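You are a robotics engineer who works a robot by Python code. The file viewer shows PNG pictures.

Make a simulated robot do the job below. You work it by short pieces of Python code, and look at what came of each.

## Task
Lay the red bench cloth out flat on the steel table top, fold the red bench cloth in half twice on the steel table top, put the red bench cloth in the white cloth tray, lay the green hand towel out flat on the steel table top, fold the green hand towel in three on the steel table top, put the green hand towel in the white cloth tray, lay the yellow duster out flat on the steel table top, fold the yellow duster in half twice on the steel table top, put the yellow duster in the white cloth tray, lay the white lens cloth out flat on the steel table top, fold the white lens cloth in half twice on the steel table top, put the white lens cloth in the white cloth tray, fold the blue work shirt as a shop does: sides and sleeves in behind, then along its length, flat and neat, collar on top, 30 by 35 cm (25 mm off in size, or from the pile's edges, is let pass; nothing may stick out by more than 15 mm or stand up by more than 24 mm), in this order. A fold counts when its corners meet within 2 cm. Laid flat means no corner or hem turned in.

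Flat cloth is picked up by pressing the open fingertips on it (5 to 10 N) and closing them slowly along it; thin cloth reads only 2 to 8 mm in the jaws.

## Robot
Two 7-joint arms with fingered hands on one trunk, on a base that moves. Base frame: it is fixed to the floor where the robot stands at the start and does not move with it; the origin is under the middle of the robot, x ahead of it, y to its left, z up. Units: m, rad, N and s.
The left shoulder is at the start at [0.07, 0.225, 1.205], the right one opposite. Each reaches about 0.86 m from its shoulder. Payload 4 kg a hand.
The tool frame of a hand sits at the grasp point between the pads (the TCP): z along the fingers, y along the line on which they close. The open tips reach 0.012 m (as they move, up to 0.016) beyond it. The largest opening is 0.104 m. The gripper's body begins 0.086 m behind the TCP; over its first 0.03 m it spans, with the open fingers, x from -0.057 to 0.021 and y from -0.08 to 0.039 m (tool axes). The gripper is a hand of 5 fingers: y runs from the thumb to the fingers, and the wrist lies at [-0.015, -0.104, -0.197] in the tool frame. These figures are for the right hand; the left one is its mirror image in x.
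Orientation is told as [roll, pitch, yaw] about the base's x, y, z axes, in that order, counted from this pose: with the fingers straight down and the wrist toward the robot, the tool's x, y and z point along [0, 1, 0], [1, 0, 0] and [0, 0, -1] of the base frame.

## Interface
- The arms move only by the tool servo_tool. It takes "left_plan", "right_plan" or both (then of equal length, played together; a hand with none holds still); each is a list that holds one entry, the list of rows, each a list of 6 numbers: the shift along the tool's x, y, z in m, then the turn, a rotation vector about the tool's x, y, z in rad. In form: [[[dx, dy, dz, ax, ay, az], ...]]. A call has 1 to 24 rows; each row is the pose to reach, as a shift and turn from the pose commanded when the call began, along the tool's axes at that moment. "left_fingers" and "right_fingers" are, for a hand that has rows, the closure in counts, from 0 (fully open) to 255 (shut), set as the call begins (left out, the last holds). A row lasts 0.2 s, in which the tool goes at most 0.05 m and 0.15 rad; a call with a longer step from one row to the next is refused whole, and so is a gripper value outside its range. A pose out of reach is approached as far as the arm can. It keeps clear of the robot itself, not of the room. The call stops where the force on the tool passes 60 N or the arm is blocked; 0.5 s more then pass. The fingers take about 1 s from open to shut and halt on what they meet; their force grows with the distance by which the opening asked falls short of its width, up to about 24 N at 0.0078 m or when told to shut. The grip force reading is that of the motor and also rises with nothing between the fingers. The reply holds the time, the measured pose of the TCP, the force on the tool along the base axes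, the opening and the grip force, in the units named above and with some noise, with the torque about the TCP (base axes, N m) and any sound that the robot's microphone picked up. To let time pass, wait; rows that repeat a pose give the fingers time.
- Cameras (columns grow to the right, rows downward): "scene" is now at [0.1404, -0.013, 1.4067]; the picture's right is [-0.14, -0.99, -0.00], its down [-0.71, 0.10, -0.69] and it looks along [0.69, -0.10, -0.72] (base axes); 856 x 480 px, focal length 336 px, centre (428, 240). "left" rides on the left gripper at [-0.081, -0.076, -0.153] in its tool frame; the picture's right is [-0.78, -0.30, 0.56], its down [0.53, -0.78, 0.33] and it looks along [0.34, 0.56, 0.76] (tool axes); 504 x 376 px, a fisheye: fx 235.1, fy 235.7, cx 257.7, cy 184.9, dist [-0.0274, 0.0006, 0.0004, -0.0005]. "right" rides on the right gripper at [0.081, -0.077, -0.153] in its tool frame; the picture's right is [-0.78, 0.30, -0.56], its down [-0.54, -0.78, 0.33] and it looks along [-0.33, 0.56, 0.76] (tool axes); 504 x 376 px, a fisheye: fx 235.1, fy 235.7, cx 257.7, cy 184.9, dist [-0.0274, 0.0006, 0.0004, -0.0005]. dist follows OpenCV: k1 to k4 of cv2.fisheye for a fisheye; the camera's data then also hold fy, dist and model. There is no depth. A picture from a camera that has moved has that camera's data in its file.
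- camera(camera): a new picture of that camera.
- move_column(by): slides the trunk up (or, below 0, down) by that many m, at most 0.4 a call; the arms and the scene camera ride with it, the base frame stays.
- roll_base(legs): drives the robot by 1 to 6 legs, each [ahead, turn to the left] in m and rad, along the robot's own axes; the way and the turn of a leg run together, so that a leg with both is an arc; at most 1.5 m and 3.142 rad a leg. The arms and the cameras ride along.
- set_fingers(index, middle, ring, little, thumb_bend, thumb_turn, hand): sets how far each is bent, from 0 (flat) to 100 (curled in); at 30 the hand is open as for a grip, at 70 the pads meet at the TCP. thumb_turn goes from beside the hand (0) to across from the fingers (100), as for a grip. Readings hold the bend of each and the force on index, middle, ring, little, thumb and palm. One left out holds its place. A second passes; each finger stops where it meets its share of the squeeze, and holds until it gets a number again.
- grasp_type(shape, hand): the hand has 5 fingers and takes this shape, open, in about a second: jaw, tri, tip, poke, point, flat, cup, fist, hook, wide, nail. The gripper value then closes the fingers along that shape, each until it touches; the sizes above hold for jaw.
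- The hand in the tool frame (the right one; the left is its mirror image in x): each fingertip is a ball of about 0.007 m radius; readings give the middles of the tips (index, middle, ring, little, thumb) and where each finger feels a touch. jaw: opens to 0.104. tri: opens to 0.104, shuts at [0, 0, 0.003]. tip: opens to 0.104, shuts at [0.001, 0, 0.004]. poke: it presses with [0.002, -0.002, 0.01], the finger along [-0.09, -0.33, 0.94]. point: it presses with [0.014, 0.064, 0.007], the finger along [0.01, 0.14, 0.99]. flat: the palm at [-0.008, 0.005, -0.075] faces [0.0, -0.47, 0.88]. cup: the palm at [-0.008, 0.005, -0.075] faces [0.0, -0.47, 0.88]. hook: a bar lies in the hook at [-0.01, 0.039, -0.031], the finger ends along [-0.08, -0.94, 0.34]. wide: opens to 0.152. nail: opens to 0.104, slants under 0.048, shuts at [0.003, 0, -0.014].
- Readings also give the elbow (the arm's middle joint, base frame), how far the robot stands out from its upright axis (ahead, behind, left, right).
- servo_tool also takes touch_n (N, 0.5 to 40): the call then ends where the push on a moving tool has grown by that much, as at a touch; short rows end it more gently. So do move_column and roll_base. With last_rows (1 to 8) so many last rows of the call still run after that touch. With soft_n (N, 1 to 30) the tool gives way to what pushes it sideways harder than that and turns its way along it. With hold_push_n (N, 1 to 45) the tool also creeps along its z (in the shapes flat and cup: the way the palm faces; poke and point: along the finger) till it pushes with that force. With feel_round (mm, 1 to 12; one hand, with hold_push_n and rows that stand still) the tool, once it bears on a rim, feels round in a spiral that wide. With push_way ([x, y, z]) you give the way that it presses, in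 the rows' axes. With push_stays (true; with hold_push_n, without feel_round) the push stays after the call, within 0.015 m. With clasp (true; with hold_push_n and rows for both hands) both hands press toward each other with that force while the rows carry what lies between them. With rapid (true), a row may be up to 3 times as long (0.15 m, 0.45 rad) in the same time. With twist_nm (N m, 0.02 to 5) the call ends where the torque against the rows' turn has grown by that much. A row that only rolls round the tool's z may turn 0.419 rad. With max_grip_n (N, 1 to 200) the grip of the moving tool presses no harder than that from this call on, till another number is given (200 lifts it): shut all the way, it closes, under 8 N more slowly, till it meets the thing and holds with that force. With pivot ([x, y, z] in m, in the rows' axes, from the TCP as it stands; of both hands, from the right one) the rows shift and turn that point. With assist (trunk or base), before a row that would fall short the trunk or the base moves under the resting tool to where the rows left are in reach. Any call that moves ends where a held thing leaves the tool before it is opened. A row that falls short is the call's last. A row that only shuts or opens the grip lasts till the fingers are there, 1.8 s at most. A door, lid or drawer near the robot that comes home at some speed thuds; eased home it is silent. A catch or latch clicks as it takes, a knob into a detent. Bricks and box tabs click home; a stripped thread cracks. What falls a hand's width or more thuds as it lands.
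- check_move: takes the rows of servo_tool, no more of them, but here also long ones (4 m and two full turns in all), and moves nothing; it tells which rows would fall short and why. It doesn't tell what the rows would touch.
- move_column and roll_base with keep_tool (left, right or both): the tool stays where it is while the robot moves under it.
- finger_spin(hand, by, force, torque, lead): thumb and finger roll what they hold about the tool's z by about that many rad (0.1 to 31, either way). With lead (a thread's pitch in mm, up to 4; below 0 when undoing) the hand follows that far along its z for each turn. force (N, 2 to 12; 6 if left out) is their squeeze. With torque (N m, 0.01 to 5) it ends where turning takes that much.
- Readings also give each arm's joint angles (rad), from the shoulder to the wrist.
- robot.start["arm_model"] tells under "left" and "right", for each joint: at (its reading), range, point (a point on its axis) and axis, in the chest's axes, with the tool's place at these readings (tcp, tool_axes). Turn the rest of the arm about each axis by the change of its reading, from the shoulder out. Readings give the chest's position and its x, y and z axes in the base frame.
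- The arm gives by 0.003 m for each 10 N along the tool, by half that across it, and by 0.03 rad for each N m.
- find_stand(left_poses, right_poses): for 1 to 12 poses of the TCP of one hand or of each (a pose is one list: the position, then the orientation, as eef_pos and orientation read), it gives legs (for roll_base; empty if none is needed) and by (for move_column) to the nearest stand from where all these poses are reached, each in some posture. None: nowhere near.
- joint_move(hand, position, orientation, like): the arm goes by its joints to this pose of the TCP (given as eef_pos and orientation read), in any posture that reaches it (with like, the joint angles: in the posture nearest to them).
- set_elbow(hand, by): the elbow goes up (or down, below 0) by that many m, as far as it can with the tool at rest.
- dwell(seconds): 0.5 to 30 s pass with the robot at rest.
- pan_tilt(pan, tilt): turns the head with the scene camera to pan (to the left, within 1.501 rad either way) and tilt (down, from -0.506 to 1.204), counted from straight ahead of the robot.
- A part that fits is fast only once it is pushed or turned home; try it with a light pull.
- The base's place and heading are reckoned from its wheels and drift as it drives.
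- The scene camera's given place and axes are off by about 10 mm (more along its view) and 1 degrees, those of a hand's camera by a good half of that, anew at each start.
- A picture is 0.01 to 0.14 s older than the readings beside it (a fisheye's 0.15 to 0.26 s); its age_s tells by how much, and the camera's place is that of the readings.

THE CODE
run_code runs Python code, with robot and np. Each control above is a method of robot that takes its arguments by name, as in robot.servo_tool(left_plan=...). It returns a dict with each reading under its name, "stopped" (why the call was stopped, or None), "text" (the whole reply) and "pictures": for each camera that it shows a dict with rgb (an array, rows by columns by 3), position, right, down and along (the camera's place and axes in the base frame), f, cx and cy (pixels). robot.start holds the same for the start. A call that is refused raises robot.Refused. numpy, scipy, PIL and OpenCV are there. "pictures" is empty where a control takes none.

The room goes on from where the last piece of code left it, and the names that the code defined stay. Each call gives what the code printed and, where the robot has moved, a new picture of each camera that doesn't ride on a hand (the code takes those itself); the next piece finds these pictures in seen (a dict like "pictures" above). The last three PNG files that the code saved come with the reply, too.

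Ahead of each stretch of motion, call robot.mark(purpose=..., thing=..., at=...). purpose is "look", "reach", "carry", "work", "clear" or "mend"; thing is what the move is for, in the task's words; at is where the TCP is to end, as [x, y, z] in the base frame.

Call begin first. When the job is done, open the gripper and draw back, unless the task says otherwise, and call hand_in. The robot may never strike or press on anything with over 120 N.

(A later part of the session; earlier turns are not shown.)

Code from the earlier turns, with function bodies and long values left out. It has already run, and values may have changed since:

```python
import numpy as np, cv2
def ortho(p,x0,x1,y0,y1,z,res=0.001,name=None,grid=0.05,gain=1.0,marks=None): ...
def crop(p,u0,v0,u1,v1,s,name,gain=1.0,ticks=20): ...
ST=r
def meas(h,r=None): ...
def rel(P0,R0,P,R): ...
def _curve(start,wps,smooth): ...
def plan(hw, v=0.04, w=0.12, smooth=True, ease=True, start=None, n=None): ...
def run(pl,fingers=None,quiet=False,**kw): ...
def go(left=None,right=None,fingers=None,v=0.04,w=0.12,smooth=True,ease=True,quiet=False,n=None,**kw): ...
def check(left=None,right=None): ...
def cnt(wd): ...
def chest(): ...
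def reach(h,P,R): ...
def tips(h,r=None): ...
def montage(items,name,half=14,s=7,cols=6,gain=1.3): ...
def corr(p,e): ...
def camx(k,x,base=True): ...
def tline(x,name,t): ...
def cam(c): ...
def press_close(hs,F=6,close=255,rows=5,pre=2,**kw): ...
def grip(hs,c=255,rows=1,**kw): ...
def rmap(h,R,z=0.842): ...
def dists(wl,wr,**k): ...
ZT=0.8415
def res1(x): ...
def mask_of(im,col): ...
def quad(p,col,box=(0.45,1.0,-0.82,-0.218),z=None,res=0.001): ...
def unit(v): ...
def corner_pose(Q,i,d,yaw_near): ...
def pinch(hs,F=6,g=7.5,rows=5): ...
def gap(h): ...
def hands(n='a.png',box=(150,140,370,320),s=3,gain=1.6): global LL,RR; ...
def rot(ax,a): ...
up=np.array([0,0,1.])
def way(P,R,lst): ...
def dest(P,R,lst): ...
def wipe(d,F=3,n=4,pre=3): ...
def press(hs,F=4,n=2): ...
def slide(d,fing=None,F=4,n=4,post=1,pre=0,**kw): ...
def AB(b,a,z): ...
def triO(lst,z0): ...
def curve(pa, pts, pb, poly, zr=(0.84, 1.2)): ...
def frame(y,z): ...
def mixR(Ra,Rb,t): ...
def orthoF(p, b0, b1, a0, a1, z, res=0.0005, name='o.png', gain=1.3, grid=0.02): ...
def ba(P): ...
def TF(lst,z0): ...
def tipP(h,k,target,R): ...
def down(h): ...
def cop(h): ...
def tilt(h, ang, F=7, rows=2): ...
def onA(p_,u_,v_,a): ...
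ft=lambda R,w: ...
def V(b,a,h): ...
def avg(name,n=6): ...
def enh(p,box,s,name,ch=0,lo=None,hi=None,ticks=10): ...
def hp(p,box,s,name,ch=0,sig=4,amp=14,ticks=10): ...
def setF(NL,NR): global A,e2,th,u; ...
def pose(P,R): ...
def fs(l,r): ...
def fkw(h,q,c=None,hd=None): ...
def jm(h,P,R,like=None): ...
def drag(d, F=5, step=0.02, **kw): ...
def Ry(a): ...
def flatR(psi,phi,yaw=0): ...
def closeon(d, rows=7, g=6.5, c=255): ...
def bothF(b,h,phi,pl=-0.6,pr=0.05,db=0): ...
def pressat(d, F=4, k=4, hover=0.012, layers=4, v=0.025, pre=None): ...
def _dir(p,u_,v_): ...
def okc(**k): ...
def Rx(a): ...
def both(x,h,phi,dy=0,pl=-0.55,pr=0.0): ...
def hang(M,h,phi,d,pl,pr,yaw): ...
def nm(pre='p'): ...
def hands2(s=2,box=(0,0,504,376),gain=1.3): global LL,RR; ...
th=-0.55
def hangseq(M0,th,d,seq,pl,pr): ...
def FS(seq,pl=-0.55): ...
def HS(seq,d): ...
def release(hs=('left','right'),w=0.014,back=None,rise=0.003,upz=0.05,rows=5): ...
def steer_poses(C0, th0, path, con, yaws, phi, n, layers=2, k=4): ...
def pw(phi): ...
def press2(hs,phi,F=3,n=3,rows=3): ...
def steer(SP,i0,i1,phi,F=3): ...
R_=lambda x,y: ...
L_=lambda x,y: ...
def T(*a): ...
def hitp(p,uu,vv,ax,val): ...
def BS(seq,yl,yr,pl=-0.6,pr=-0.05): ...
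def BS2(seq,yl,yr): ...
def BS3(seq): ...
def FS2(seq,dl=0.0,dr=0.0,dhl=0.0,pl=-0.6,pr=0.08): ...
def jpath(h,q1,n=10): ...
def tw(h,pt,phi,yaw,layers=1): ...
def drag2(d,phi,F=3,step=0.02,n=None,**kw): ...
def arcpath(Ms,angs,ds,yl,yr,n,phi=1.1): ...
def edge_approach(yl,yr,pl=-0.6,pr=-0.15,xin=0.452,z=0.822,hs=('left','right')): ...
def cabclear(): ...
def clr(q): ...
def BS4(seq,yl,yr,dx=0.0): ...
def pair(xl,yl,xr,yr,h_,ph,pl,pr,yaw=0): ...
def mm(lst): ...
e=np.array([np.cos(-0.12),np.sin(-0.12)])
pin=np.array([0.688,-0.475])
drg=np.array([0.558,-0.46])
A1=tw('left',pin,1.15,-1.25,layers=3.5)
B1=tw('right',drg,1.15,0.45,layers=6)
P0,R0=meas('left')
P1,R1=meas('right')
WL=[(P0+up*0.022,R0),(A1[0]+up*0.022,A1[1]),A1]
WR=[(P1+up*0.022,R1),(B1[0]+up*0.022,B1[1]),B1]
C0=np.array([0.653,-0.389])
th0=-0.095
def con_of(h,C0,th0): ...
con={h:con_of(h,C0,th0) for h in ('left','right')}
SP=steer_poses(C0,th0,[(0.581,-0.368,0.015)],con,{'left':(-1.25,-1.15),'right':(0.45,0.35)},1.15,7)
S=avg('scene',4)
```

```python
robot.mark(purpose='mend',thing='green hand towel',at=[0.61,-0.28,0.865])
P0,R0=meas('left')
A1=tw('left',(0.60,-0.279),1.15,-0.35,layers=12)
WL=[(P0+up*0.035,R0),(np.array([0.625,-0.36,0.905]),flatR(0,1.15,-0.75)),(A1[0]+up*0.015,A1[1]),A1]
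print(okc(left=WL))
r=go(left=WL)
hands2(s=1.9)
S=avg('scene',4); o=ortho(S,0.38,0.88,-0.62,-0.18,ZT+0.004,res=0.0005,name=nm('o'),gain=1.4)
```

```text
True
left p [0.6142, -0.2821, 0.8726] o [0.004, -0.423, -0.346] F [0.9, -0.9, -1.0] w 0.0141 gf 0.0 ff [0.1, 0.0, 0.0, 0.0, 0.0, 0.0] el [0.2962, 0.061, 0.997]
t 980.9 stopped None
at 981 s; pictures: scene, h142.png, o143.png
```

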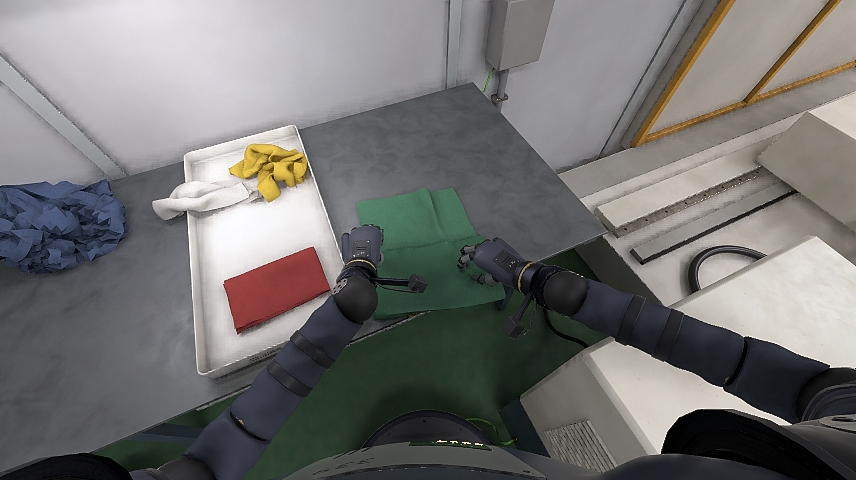

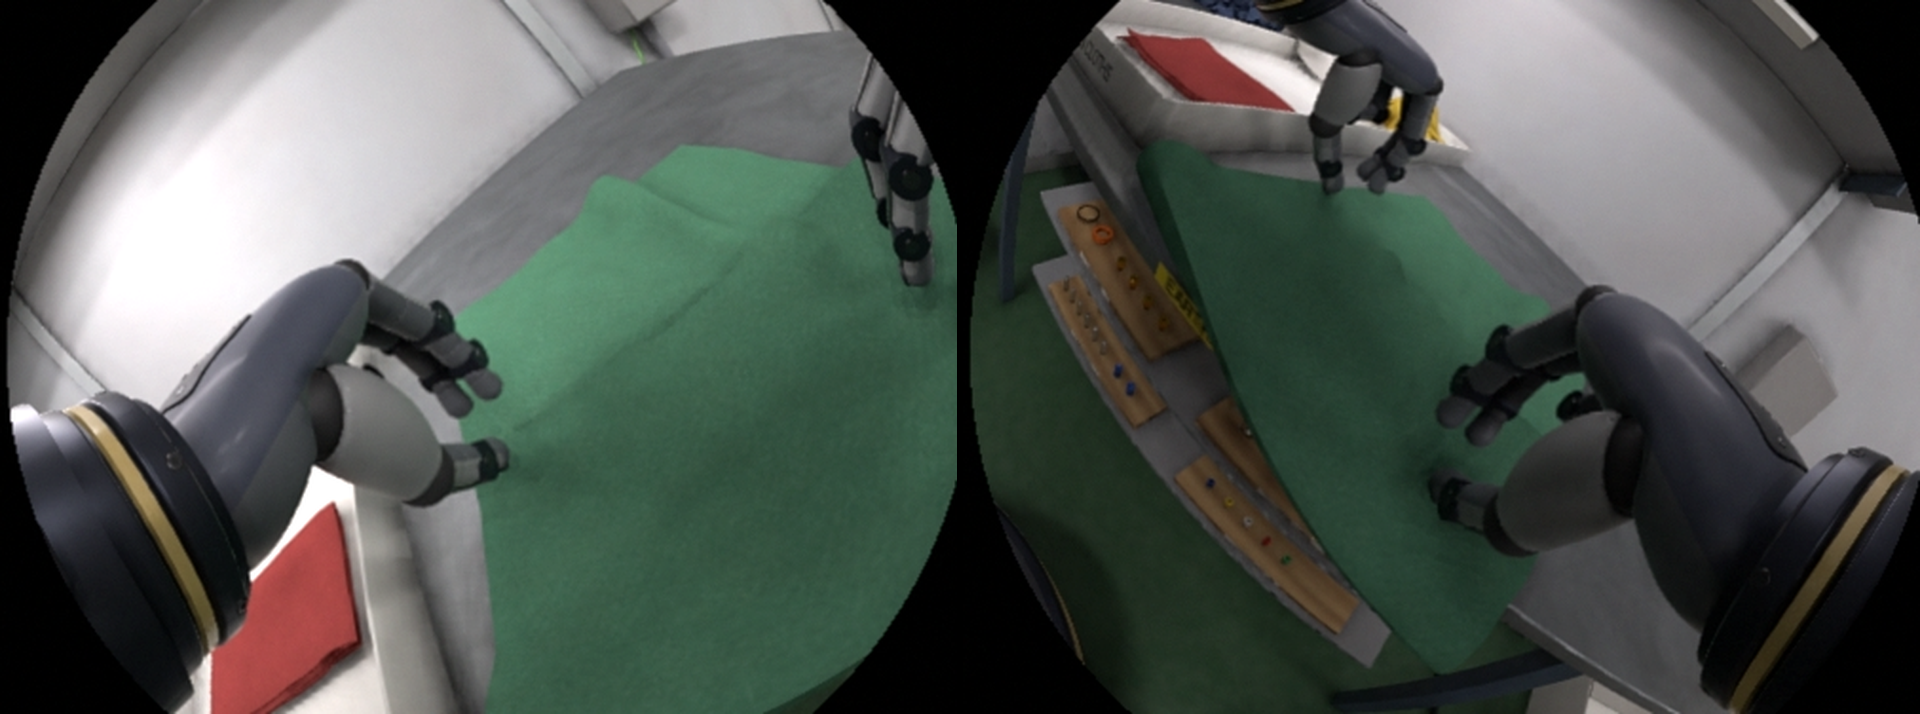

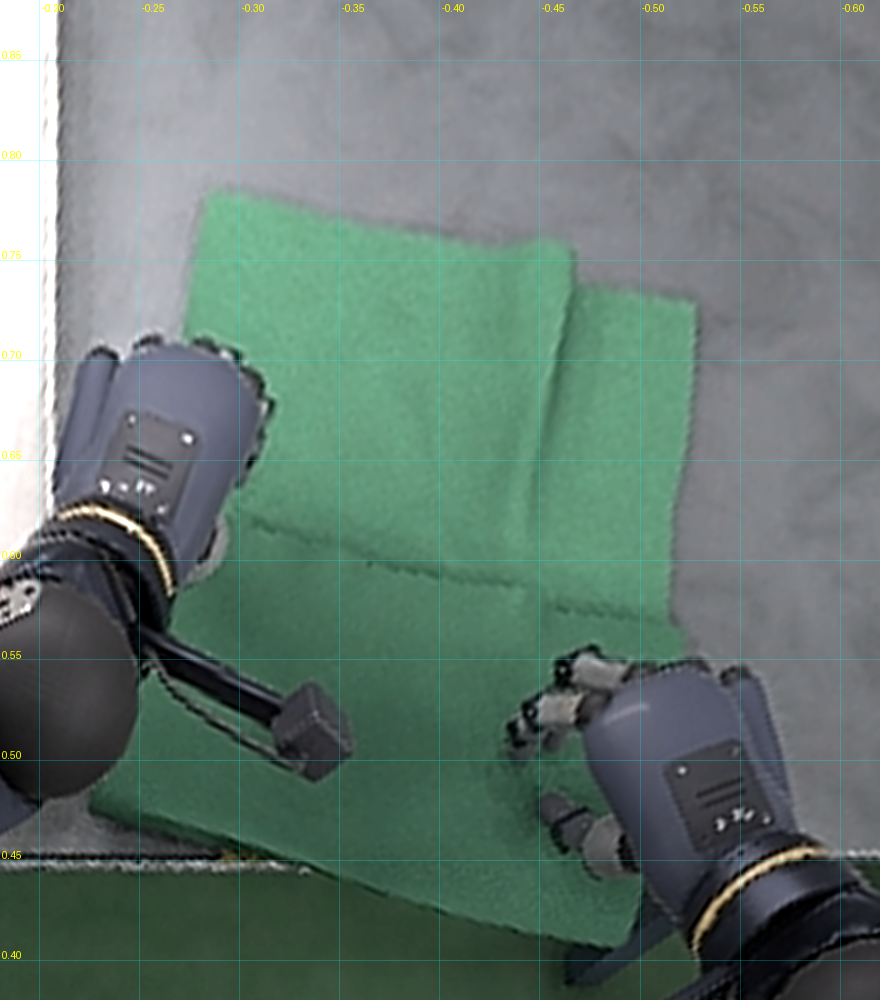

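```python
r=go(left=[tw('left',(0.60,-0.279),1.15,-0.35,layers=6)],n=1,quiet=True)
press2(['left','right'],1.15,F=3,n=2,rows=2)
C0=tips('right')[4][:2]; th0=-0.22
con={h:con_of(h,C0,th0) for h in ('left','right')}; print(con)
SP=steer_poses(C0,th0,[(0.474,C0[1]+0.006,0.02)],con,{'left':(-0.35,-0.3),'right':(0.35,0.3)},1.15,6)
r=steer(SP,0,6,1.15)
print(ST['right_joint angles'],cabclear())
hands2(s=1.9)
S=avg('scene',4); o=ortho(S,0.38,0.88,-0.62,-0.18,ZT+0.004,res=0.0005,name=nm('o'),gain=1.4)
```

```text
press [([0.6123, -0.2833, 0.8647], [-0.2, 1.3, 2.4], [0.0, 0.0, 0.0, 0.0, 0.0, 0.1]), ([0.4853, -0.4476, 0.8627], [0.7, -1.1, 3.8], [0.1, 0.1, 0.0, 0.1, 0.0, 0.1])]
{'left': (np.float64(0.08627728869585657), np.float64(0.1976366207984584)), 'right': (np.float64(0.0), np.float64(0.0))}
left p [0.5693, -0.2493, 0.8637] o [-0.003, -0.425, -0.294] F [0.0, -1.4, 3.3] w 0.0131 gf 0.1 ff [0.1, 0.0, 0.0, 0.0, 0.1, 0.0] el [0.2477, 0.0863, 1.0011]
right p [0.485, -0.4429, 0.8625] o [-0.002, -0.417, 0.301] F [-0.6, -1.0, 3.0] w 0.0143 gf 0.0 ff [0.1, 0.0, 0.0, 0.0, 0.0, 0.1] el [0.0558, -0.6392, 1.0919]
t 984.7 stopped None 
[0.166, 0.812, -0.904, 1.88, 0.08, -0.328, 0.618] 0.139
at 985 s; pictures: scene, h144.png, o145.png
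```

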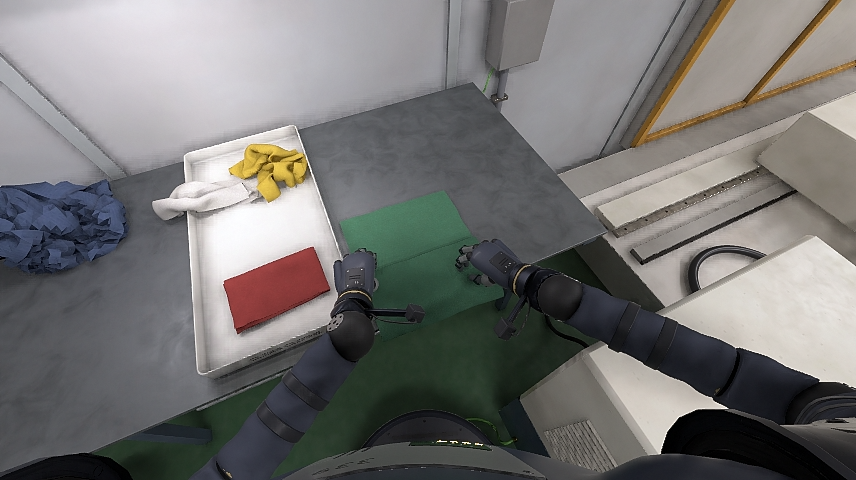

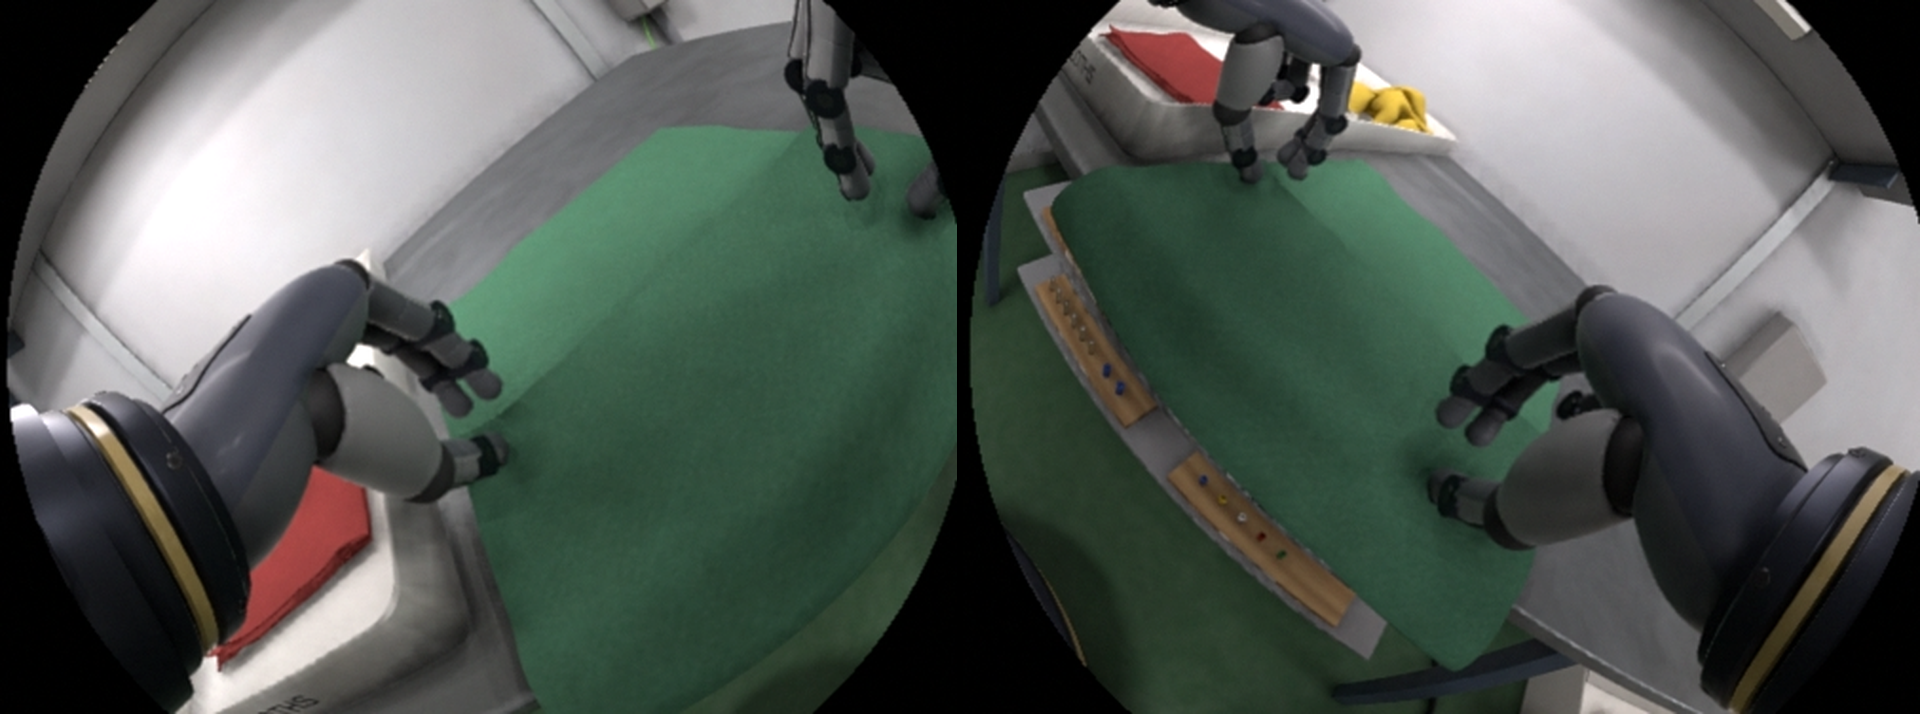

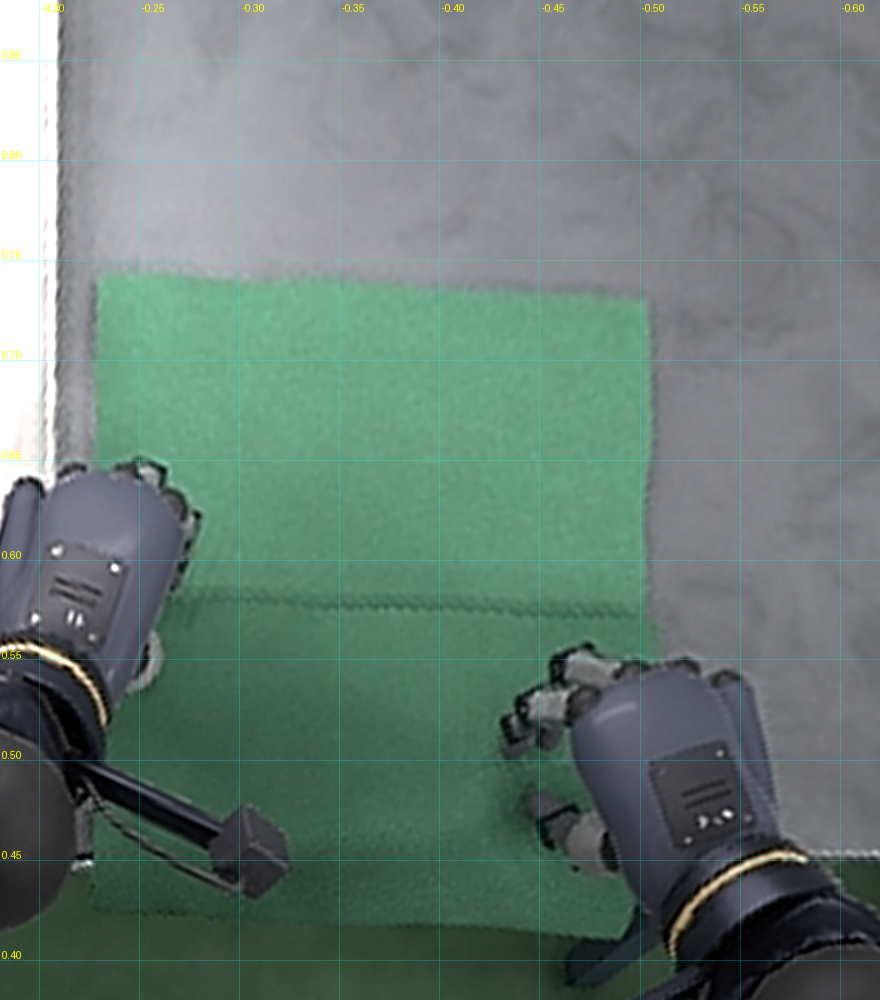

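```python
yl,yr=-0.254,-0.465
robot.mark(purpose='reach',thing='green hand towel',at=[0.44,yl,0.848])
W=edge_approach(yl,yr,pl=-0.6,pr=-0.28,xin=0.455)
print(okc(left=W['left'],right=W['right']))
r=go(left=W['left'][:1],right=W['right'][:1],n=2,quiet=True)
r=go(left=W['left'][1:2],right=W['right'][1:2],fingers={'left':cnt(0.064),'right':cnt(0.064)})
print(ST['right_joint angles'],cabclear(),ST['left_joint angles'])
```

```text
True
left p [0.4304, -0.2602, 0.9135] o [-0.32, -0.819, -0.253] F [-1.0, 0.0, 0.2] w 0.0626 gf 0.1 ff [0.0, 0.0, 0.1, 0.0, 0.1, 0.0] el [0.1599, 0.1544, 1.0403]
right p [0.4346, -0.4434, 0.9161] o [-0.217, -0.769, -0.008] F [0.3, -0.8, -0.2] w 0.0655 gf 0.0 ff [0.0, 0.1, 0.1, 0.0, 0.1, 0.1] el [-0.0791, -0.369, 1.0374]
t 988.3 stopped None 
[-0.599, 0.082, -0.195, 2.058, -0.888, -0.038, 0.693] 0.15 [-0.473, 0.356, -0.824, 1.963, -1.773, -0.752, 1.967]
at 988 s; pictures: scene
```

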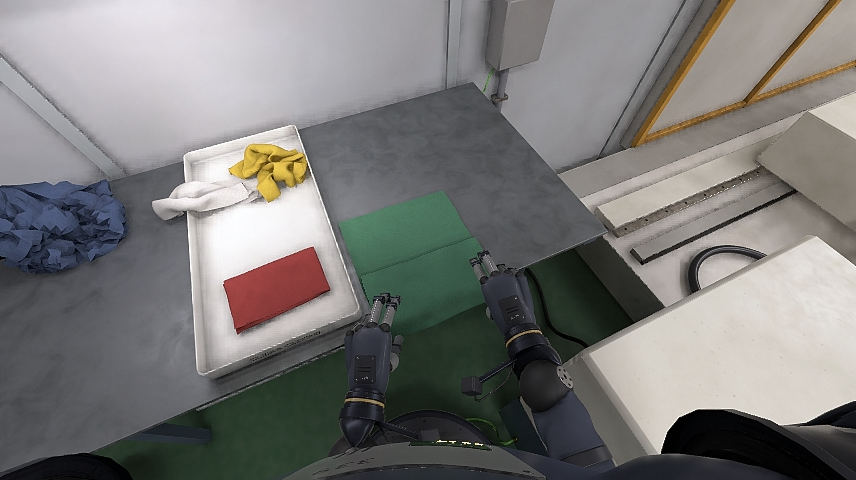

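```python
r=go(left=W['left'][2:4],right=W['right'][2:4],quiet=True)
print(ST['right_joint angles'],ST['right_elbow'],cabclear(),r['stopped'])
if cabclear()>0.075 and not r['stopped']:
    r=go(left=W['left'][4:],right=W['right'][4:],v=0.025)
    print(cabclear())
hands2(s=1.9)
```

```text
[-0.316, 0.227, -0.504, 1.1, 0.415, 1.354, -0.314] [-0.0133, -0.4398, 1.0112] 0.106 None
left p [0.4548, -0.2564, 0.8209] o [-0.574, -1.369, -0.029] F [-0.5, -0.2, -0.4] w 0.0629 gf 0.1 ff [0.2, 0.0, 0.0, 0.0, 0.0, 0.0] el [0.2643, 0.0575, 0.9957]
right p [0.4569, -0.4632, 0.8202] o [-0.257, -1.372, -0.025] F [-0.3, 0.4, -0.4] w 0.0655 gf 0.1 ff [0.0, 0.0, 0.1, 0.0, 0.1, 0.0] el [0.05, -0.4361, 0.9973]
t 993.5 stopped None 
0.103
at 993 s; pictures: scene, h146.png
```

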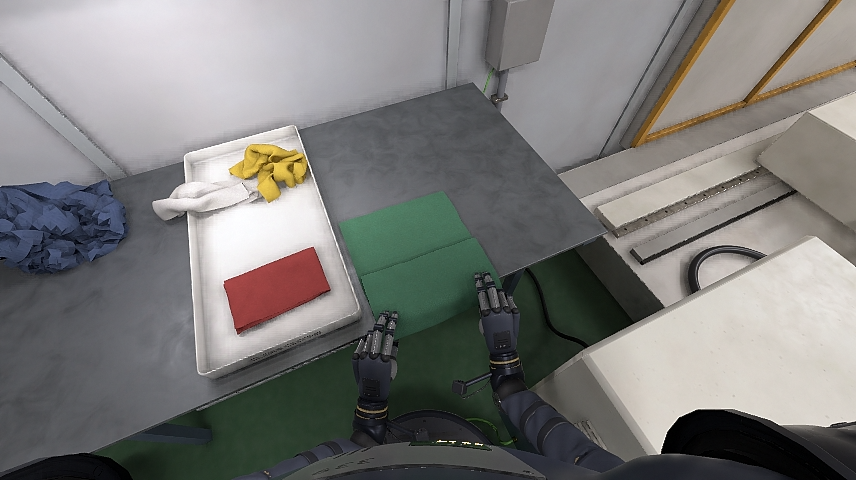

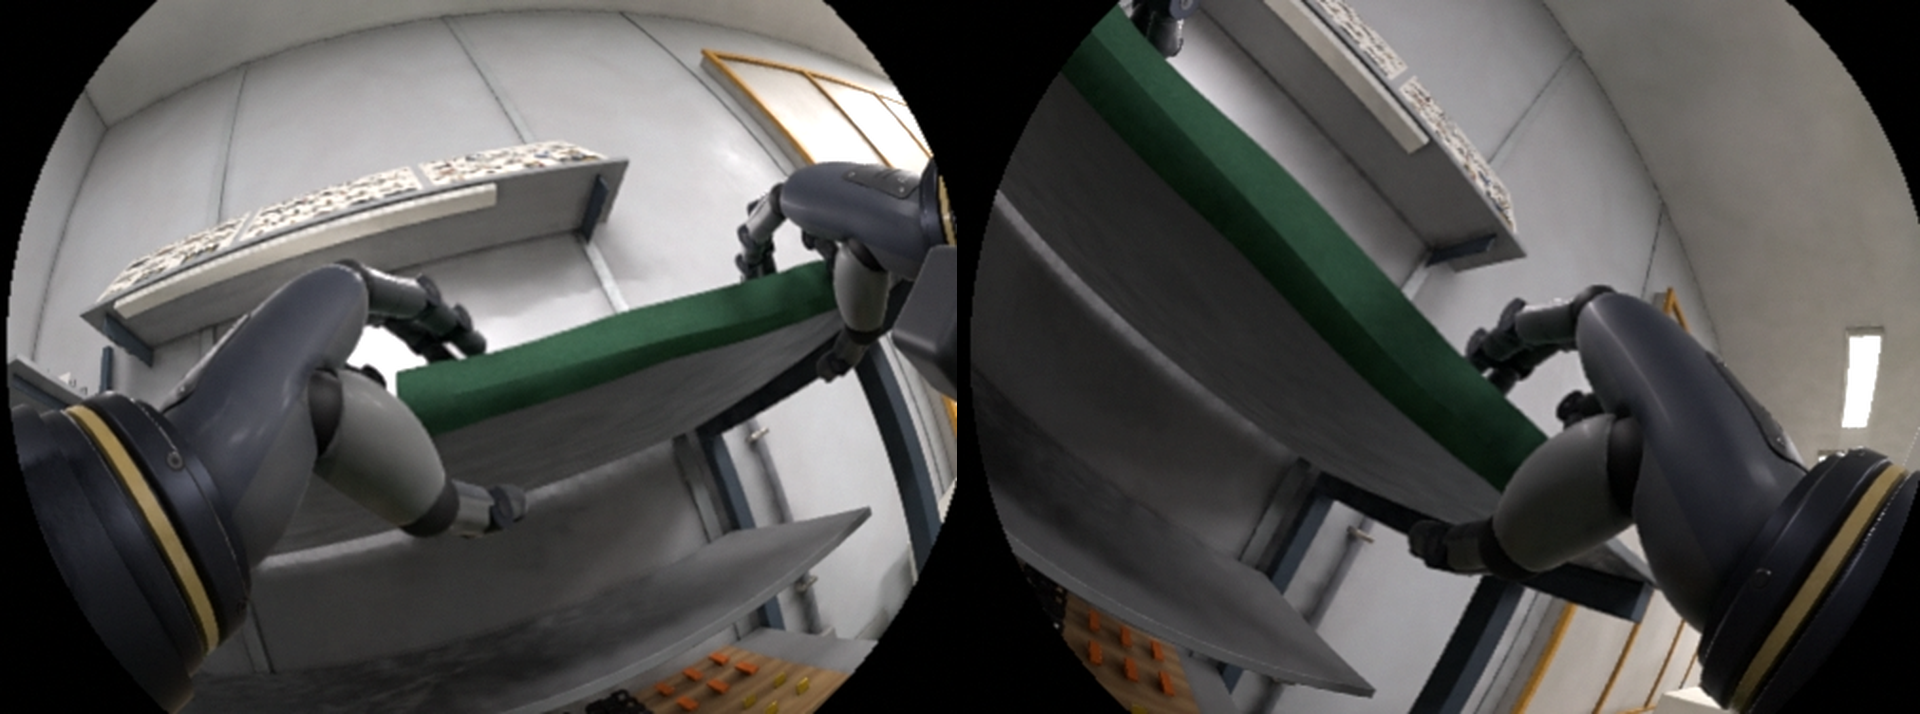

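```python
Rl=W['left'][-1][1]; Rr=W['right'][-1][1]
r=go(left=[(np.array([0.447,yl,0.831]),Rl),(np.array([0.439,yl,0.842]),Rl)],right=[(np.array([0.444,yr,0.831]),Rr),(np.array([0.432,yr,0.842]),Rr)],fingers={'left':cnt(0.028),'right':cnt(0.028)},n=3,quiet=True)
r=closeon({'left':[[0.440,yl,0.849]],'right':[[0.428,yr,0.848]]},rows=6,g=7)
hands2(s=1.9,gain=1.7)
S=avg('scene',4); o=ortho(S,0.38,0.88,-0.62,-0.18,ZT+0.004,res=0.0005,name=nm('o'),gain=1.4)
```

```text
left p [0.4403, -0.2561, 0.8485] o [-0.574, -1.37, -0.029] F [-0.1, -0.5, 2.4] w 0.0001 gf 7.2 ff [0.0, 0.1, 0.0, 0.0, 0.0, 0.0] el [0.2496, 0.0812, 1.0026]
right p [0.4295, -0.4628, 0.8482] o [-0.253, -1.371, -0.026] F [-0.4, 0.8, 0.2] w 0.0001 gf 6.9 ff [0.0, 0.0, 0.0, 0.0, 0.1, 0.0] el [0.0026, -0.4463, 1.0057]
t 996.5 stopped None 
left gap [0.0211, 0.0211]
right gap [0.02, 0.0209]
at 997 s; pictures: scene, h147.png, o148.png
```

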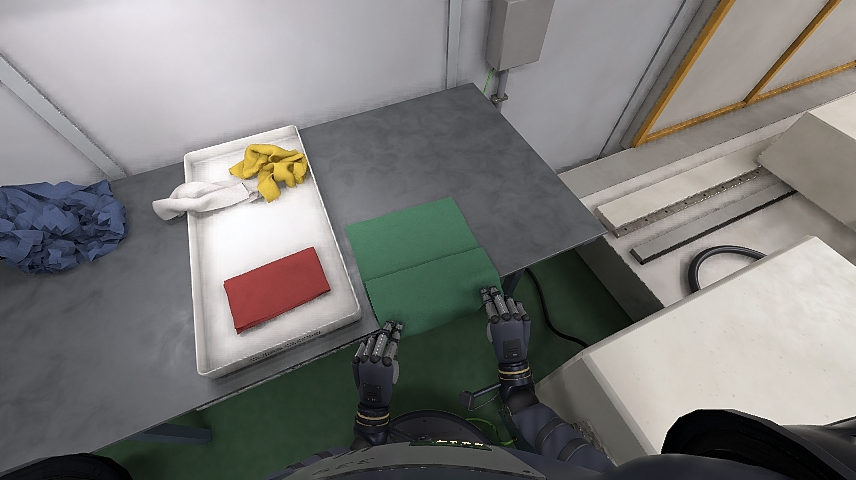

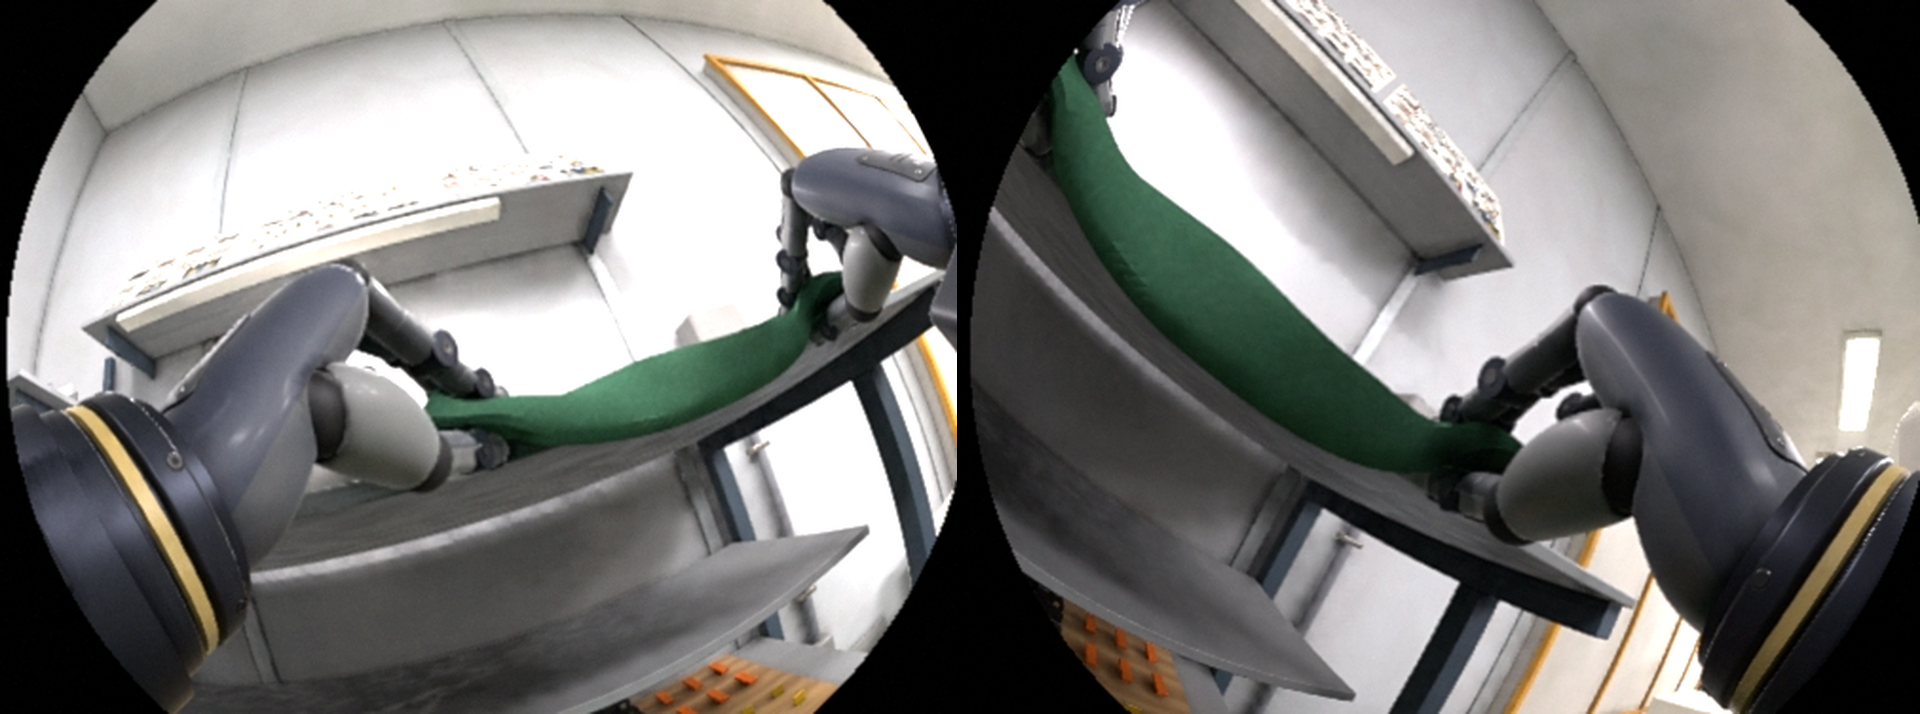

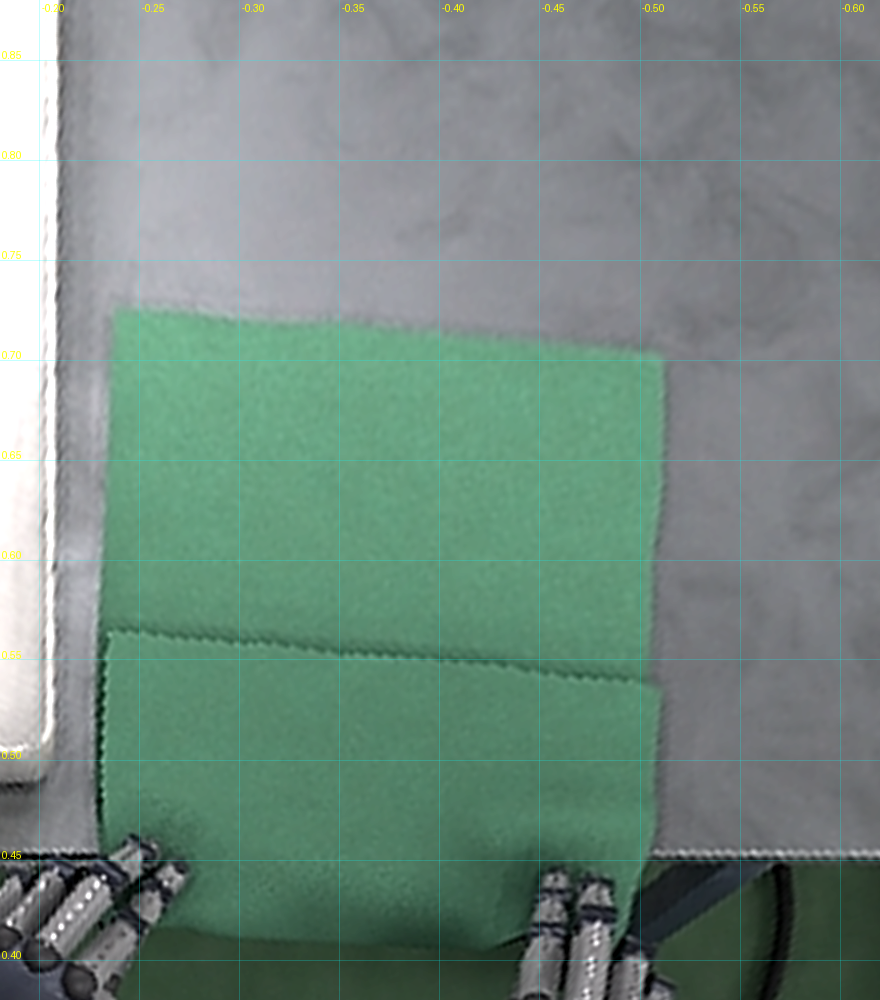

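```python
setF(np.array([0.564,-0.232,0]),np.array([0.539,-0.507,0]))
aL=ba(meas('left')[0])[1]; aR=ba(meas('right')[0])[1]; print(ba(meas('left')[0]),ba(meas('right')[0]))
print('F',ba(np.array([0.726,-0.238,ZT])),ba(np.array([0.703,-0.512,ZT])))
def CF(seq,da=0.0):
    WL=[(AB(b,aL+d_,ZT+h_),flatR(pl,ph,yw)) for b,h_,ph,pl,pr,yw,d_ in seq]; WR=[(AB(b,aR+d_,ZT+h_),flatR(pr,ph,yw)) for b,h_,ph,pl,pr,yw,d_ in seq]; return WL,WR
seq1=[(-0.108,0.04,0.42,-0.55,-0.25,-0.02,0),(-0.072,0.078,0.85,-0.45,-0.15,-0.05,-0.001),(-0.015,0.10,1.3,-0.35,-0.05,-0.08,-0.002),(0.045,0.09,1.6,-0.25,0.05,th,-0.003)]
seq2=[(0.09,0.062,1.75,-0.25,0.05,th,-0.004),(0.12,0.032,1.82,-0.25,0.05,th,-0.004),(0.18,0.03,1.82,-0.25,0.05,th,-0.004)]
WL,WR=CF(seq1+seq2); r=check(left=WL,right=WR)
```

```text
A [ 0.564  -0.232   0.8415] th -0.091 len 0.2761
[-0.121  -0.0352  0.007 ] [-0.1131 -0.242   0.0067]
F [0.1619 0.0087 0.    ] [ 0.1638 -0.2663  0.    ]
every row is in reach
left fingertips at the last pose, as now bent (base frame): [[0.743, -0.296, 0.867], [0.745, -0.28, 0.861], [0.748, -0.248, 0.921], [0.749, -0.236, 0.925], [0.726, -0.284, 0.869]]
right fingertips at the last pose, as now bent (base frame): [[0.725, -0.487, 0.867], [0.724, -0.503, 0.865], [0.725, -0.524, 0.929], [0.725, -0.535, 0.934], [0.705, -0.494, 0.872]]
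at 997 s; pictures: scene
```

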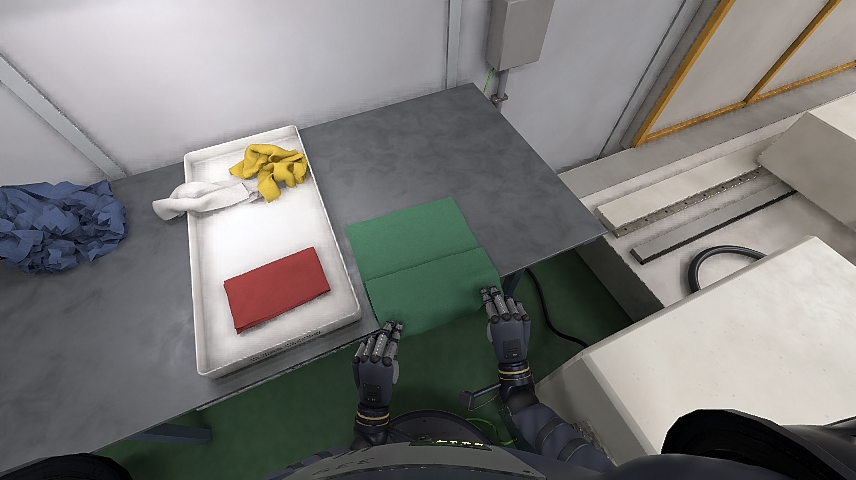

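```python
seq1=[(-0.108,0.04,0.42,-0.55,-0.25,-0.02,0),(-0.072,0.078,0.85,-0.45,-0.15,-0.05,0.002),(-0.015,0.10,1.3,-0.35,-0.05,-0.08,0.005),(0.045,0.09,1.6,-0.25,0.05,th,0.008)]
WL,WR=CF(seq1)
robot.mark(purpose='work',thing='green hand towel',at=AB(0.12,aL,ZT+0.03).tolist())
r=go(left=WL,right=WR,v=0.025)
print(gap('left'),gap('right'),ST['right_joint angles'],ST['left_joint angles'])
hands2(s=1.9,gain=1.5)
S=avg('scene',4); o=ortho(S,0.38,0.88,-0.62,-0.18,ZT+0.004,res=0.0005,name=nm('o'),gain=1.4)
```

```text
left p [0.6039, -0.263, 0.9284] o [-0.253, 0.031, -0.089] F [0.2, -1.0, 0.8] w 0.0001 gf 7.2 ff [0.0, 0.0, 0.0, 0.0, 0.0, 0.0] el [0.3579, 0.0581, 1.0115]
right p [0.5871, -0.4698, 0.9334] o [0.048, 0.023, -0.091] F [0.4, 1.3, -0.3] w 0.0001 gf 7.5 ff [0.0, 0.1, 0.1, 0.0, 0.0, 0.0] el [0.1949, -0.5147, 1.0289]
t 1000.5 stopped None 
[0.0219, 0.0199] [0.0196, 0.0212] [0.382, 0.213, -0.429, 1.721, 0.279, -1.354, 0.227] [0.215, 0.281, -0.557, 1.965, 0.017, -1.426, 0.991]
at 1001 s; pictures: scene, h149.png, o150.png
```

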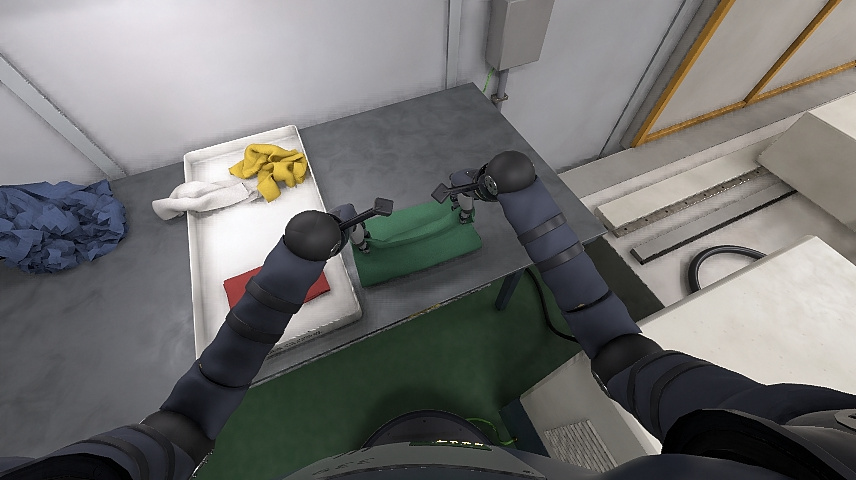

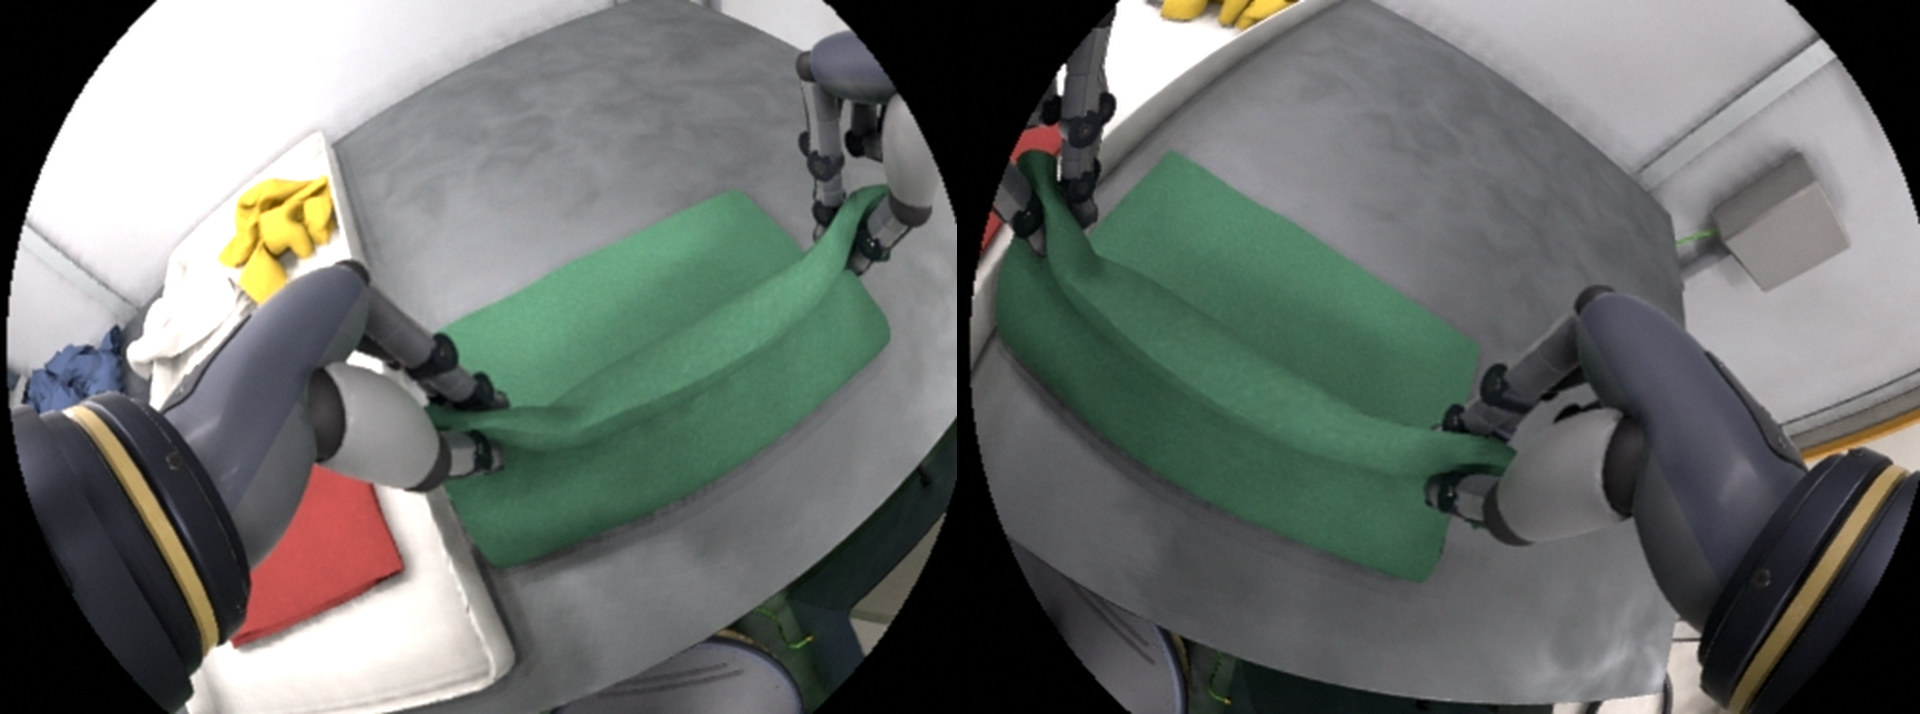

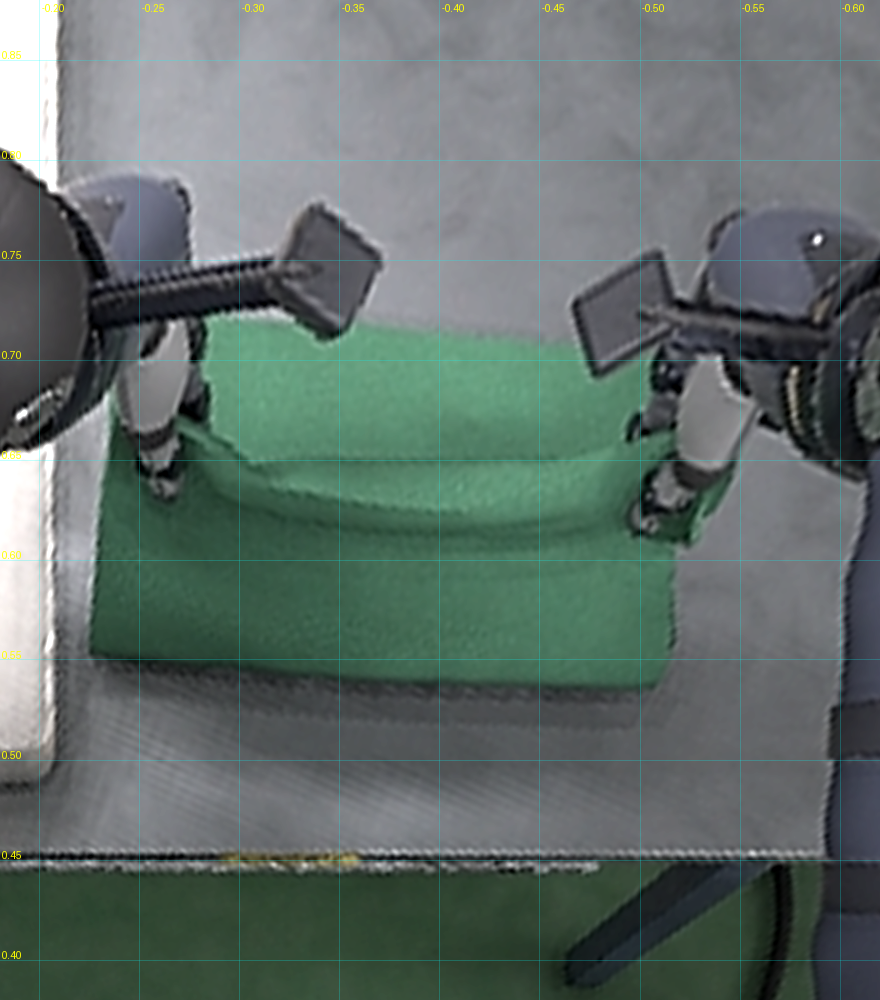

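```python
m=mm([('FL',R_(1172,150),0.003),('FR',R_(1480,350),0.003),('FR2',L_(735,190),0.003)])
for k in m: print(k,ba(m[k]))
for h,pp,(uu,vv) in (('left',R_,(1035,152)),('right',L_,(875,186))):
    P,R=meas(h); p,a_,b_=pp(uu,vv)
    Q=hitp(p,a_,b_,1,P[1]+(0.02 if h=='left' else -0.02)); print(h,'crease top',Q.round(4),'rel',(Q-P).round(4),ba(Q),ba(P))
L=avg('left',4); Rr_=avg('right',4)
crop(L,400,60,504,190,7,nm('c'),gain=1.8); crop(Rr_,0,40,100,190,7,nm('c'),gain=1.8)
```

```text
FL [ 0.7267 -0.2377  0.8445]
FR [ 0.6988 -0.5123  0.8445]
FR2 [ 0.6975 -0.5069  0.8445]
FL [0.1625 0.0091 0.003 ]
FR [ 0.1596 -0.2669  0.003 ]
FR2 [ 0.1578 -0.2617  0.003 ]
left crease top [ 0.6071 -0.243   0.952 ] rel [0.0032 0.02   0.0236] [ 0.0439 -0.0071  0.1105] [ 0.0425 -0.0273  0.0869]
right crease top [ 0.5807 -0.4898  0.9566] rel [-0.0064 -0.02    0.0232] [ 0.04   -0.2552  0.1151] [ 0.0445 -0.2347  0.0919]
at 1001 s; pictures: c151.png, c152.png
```

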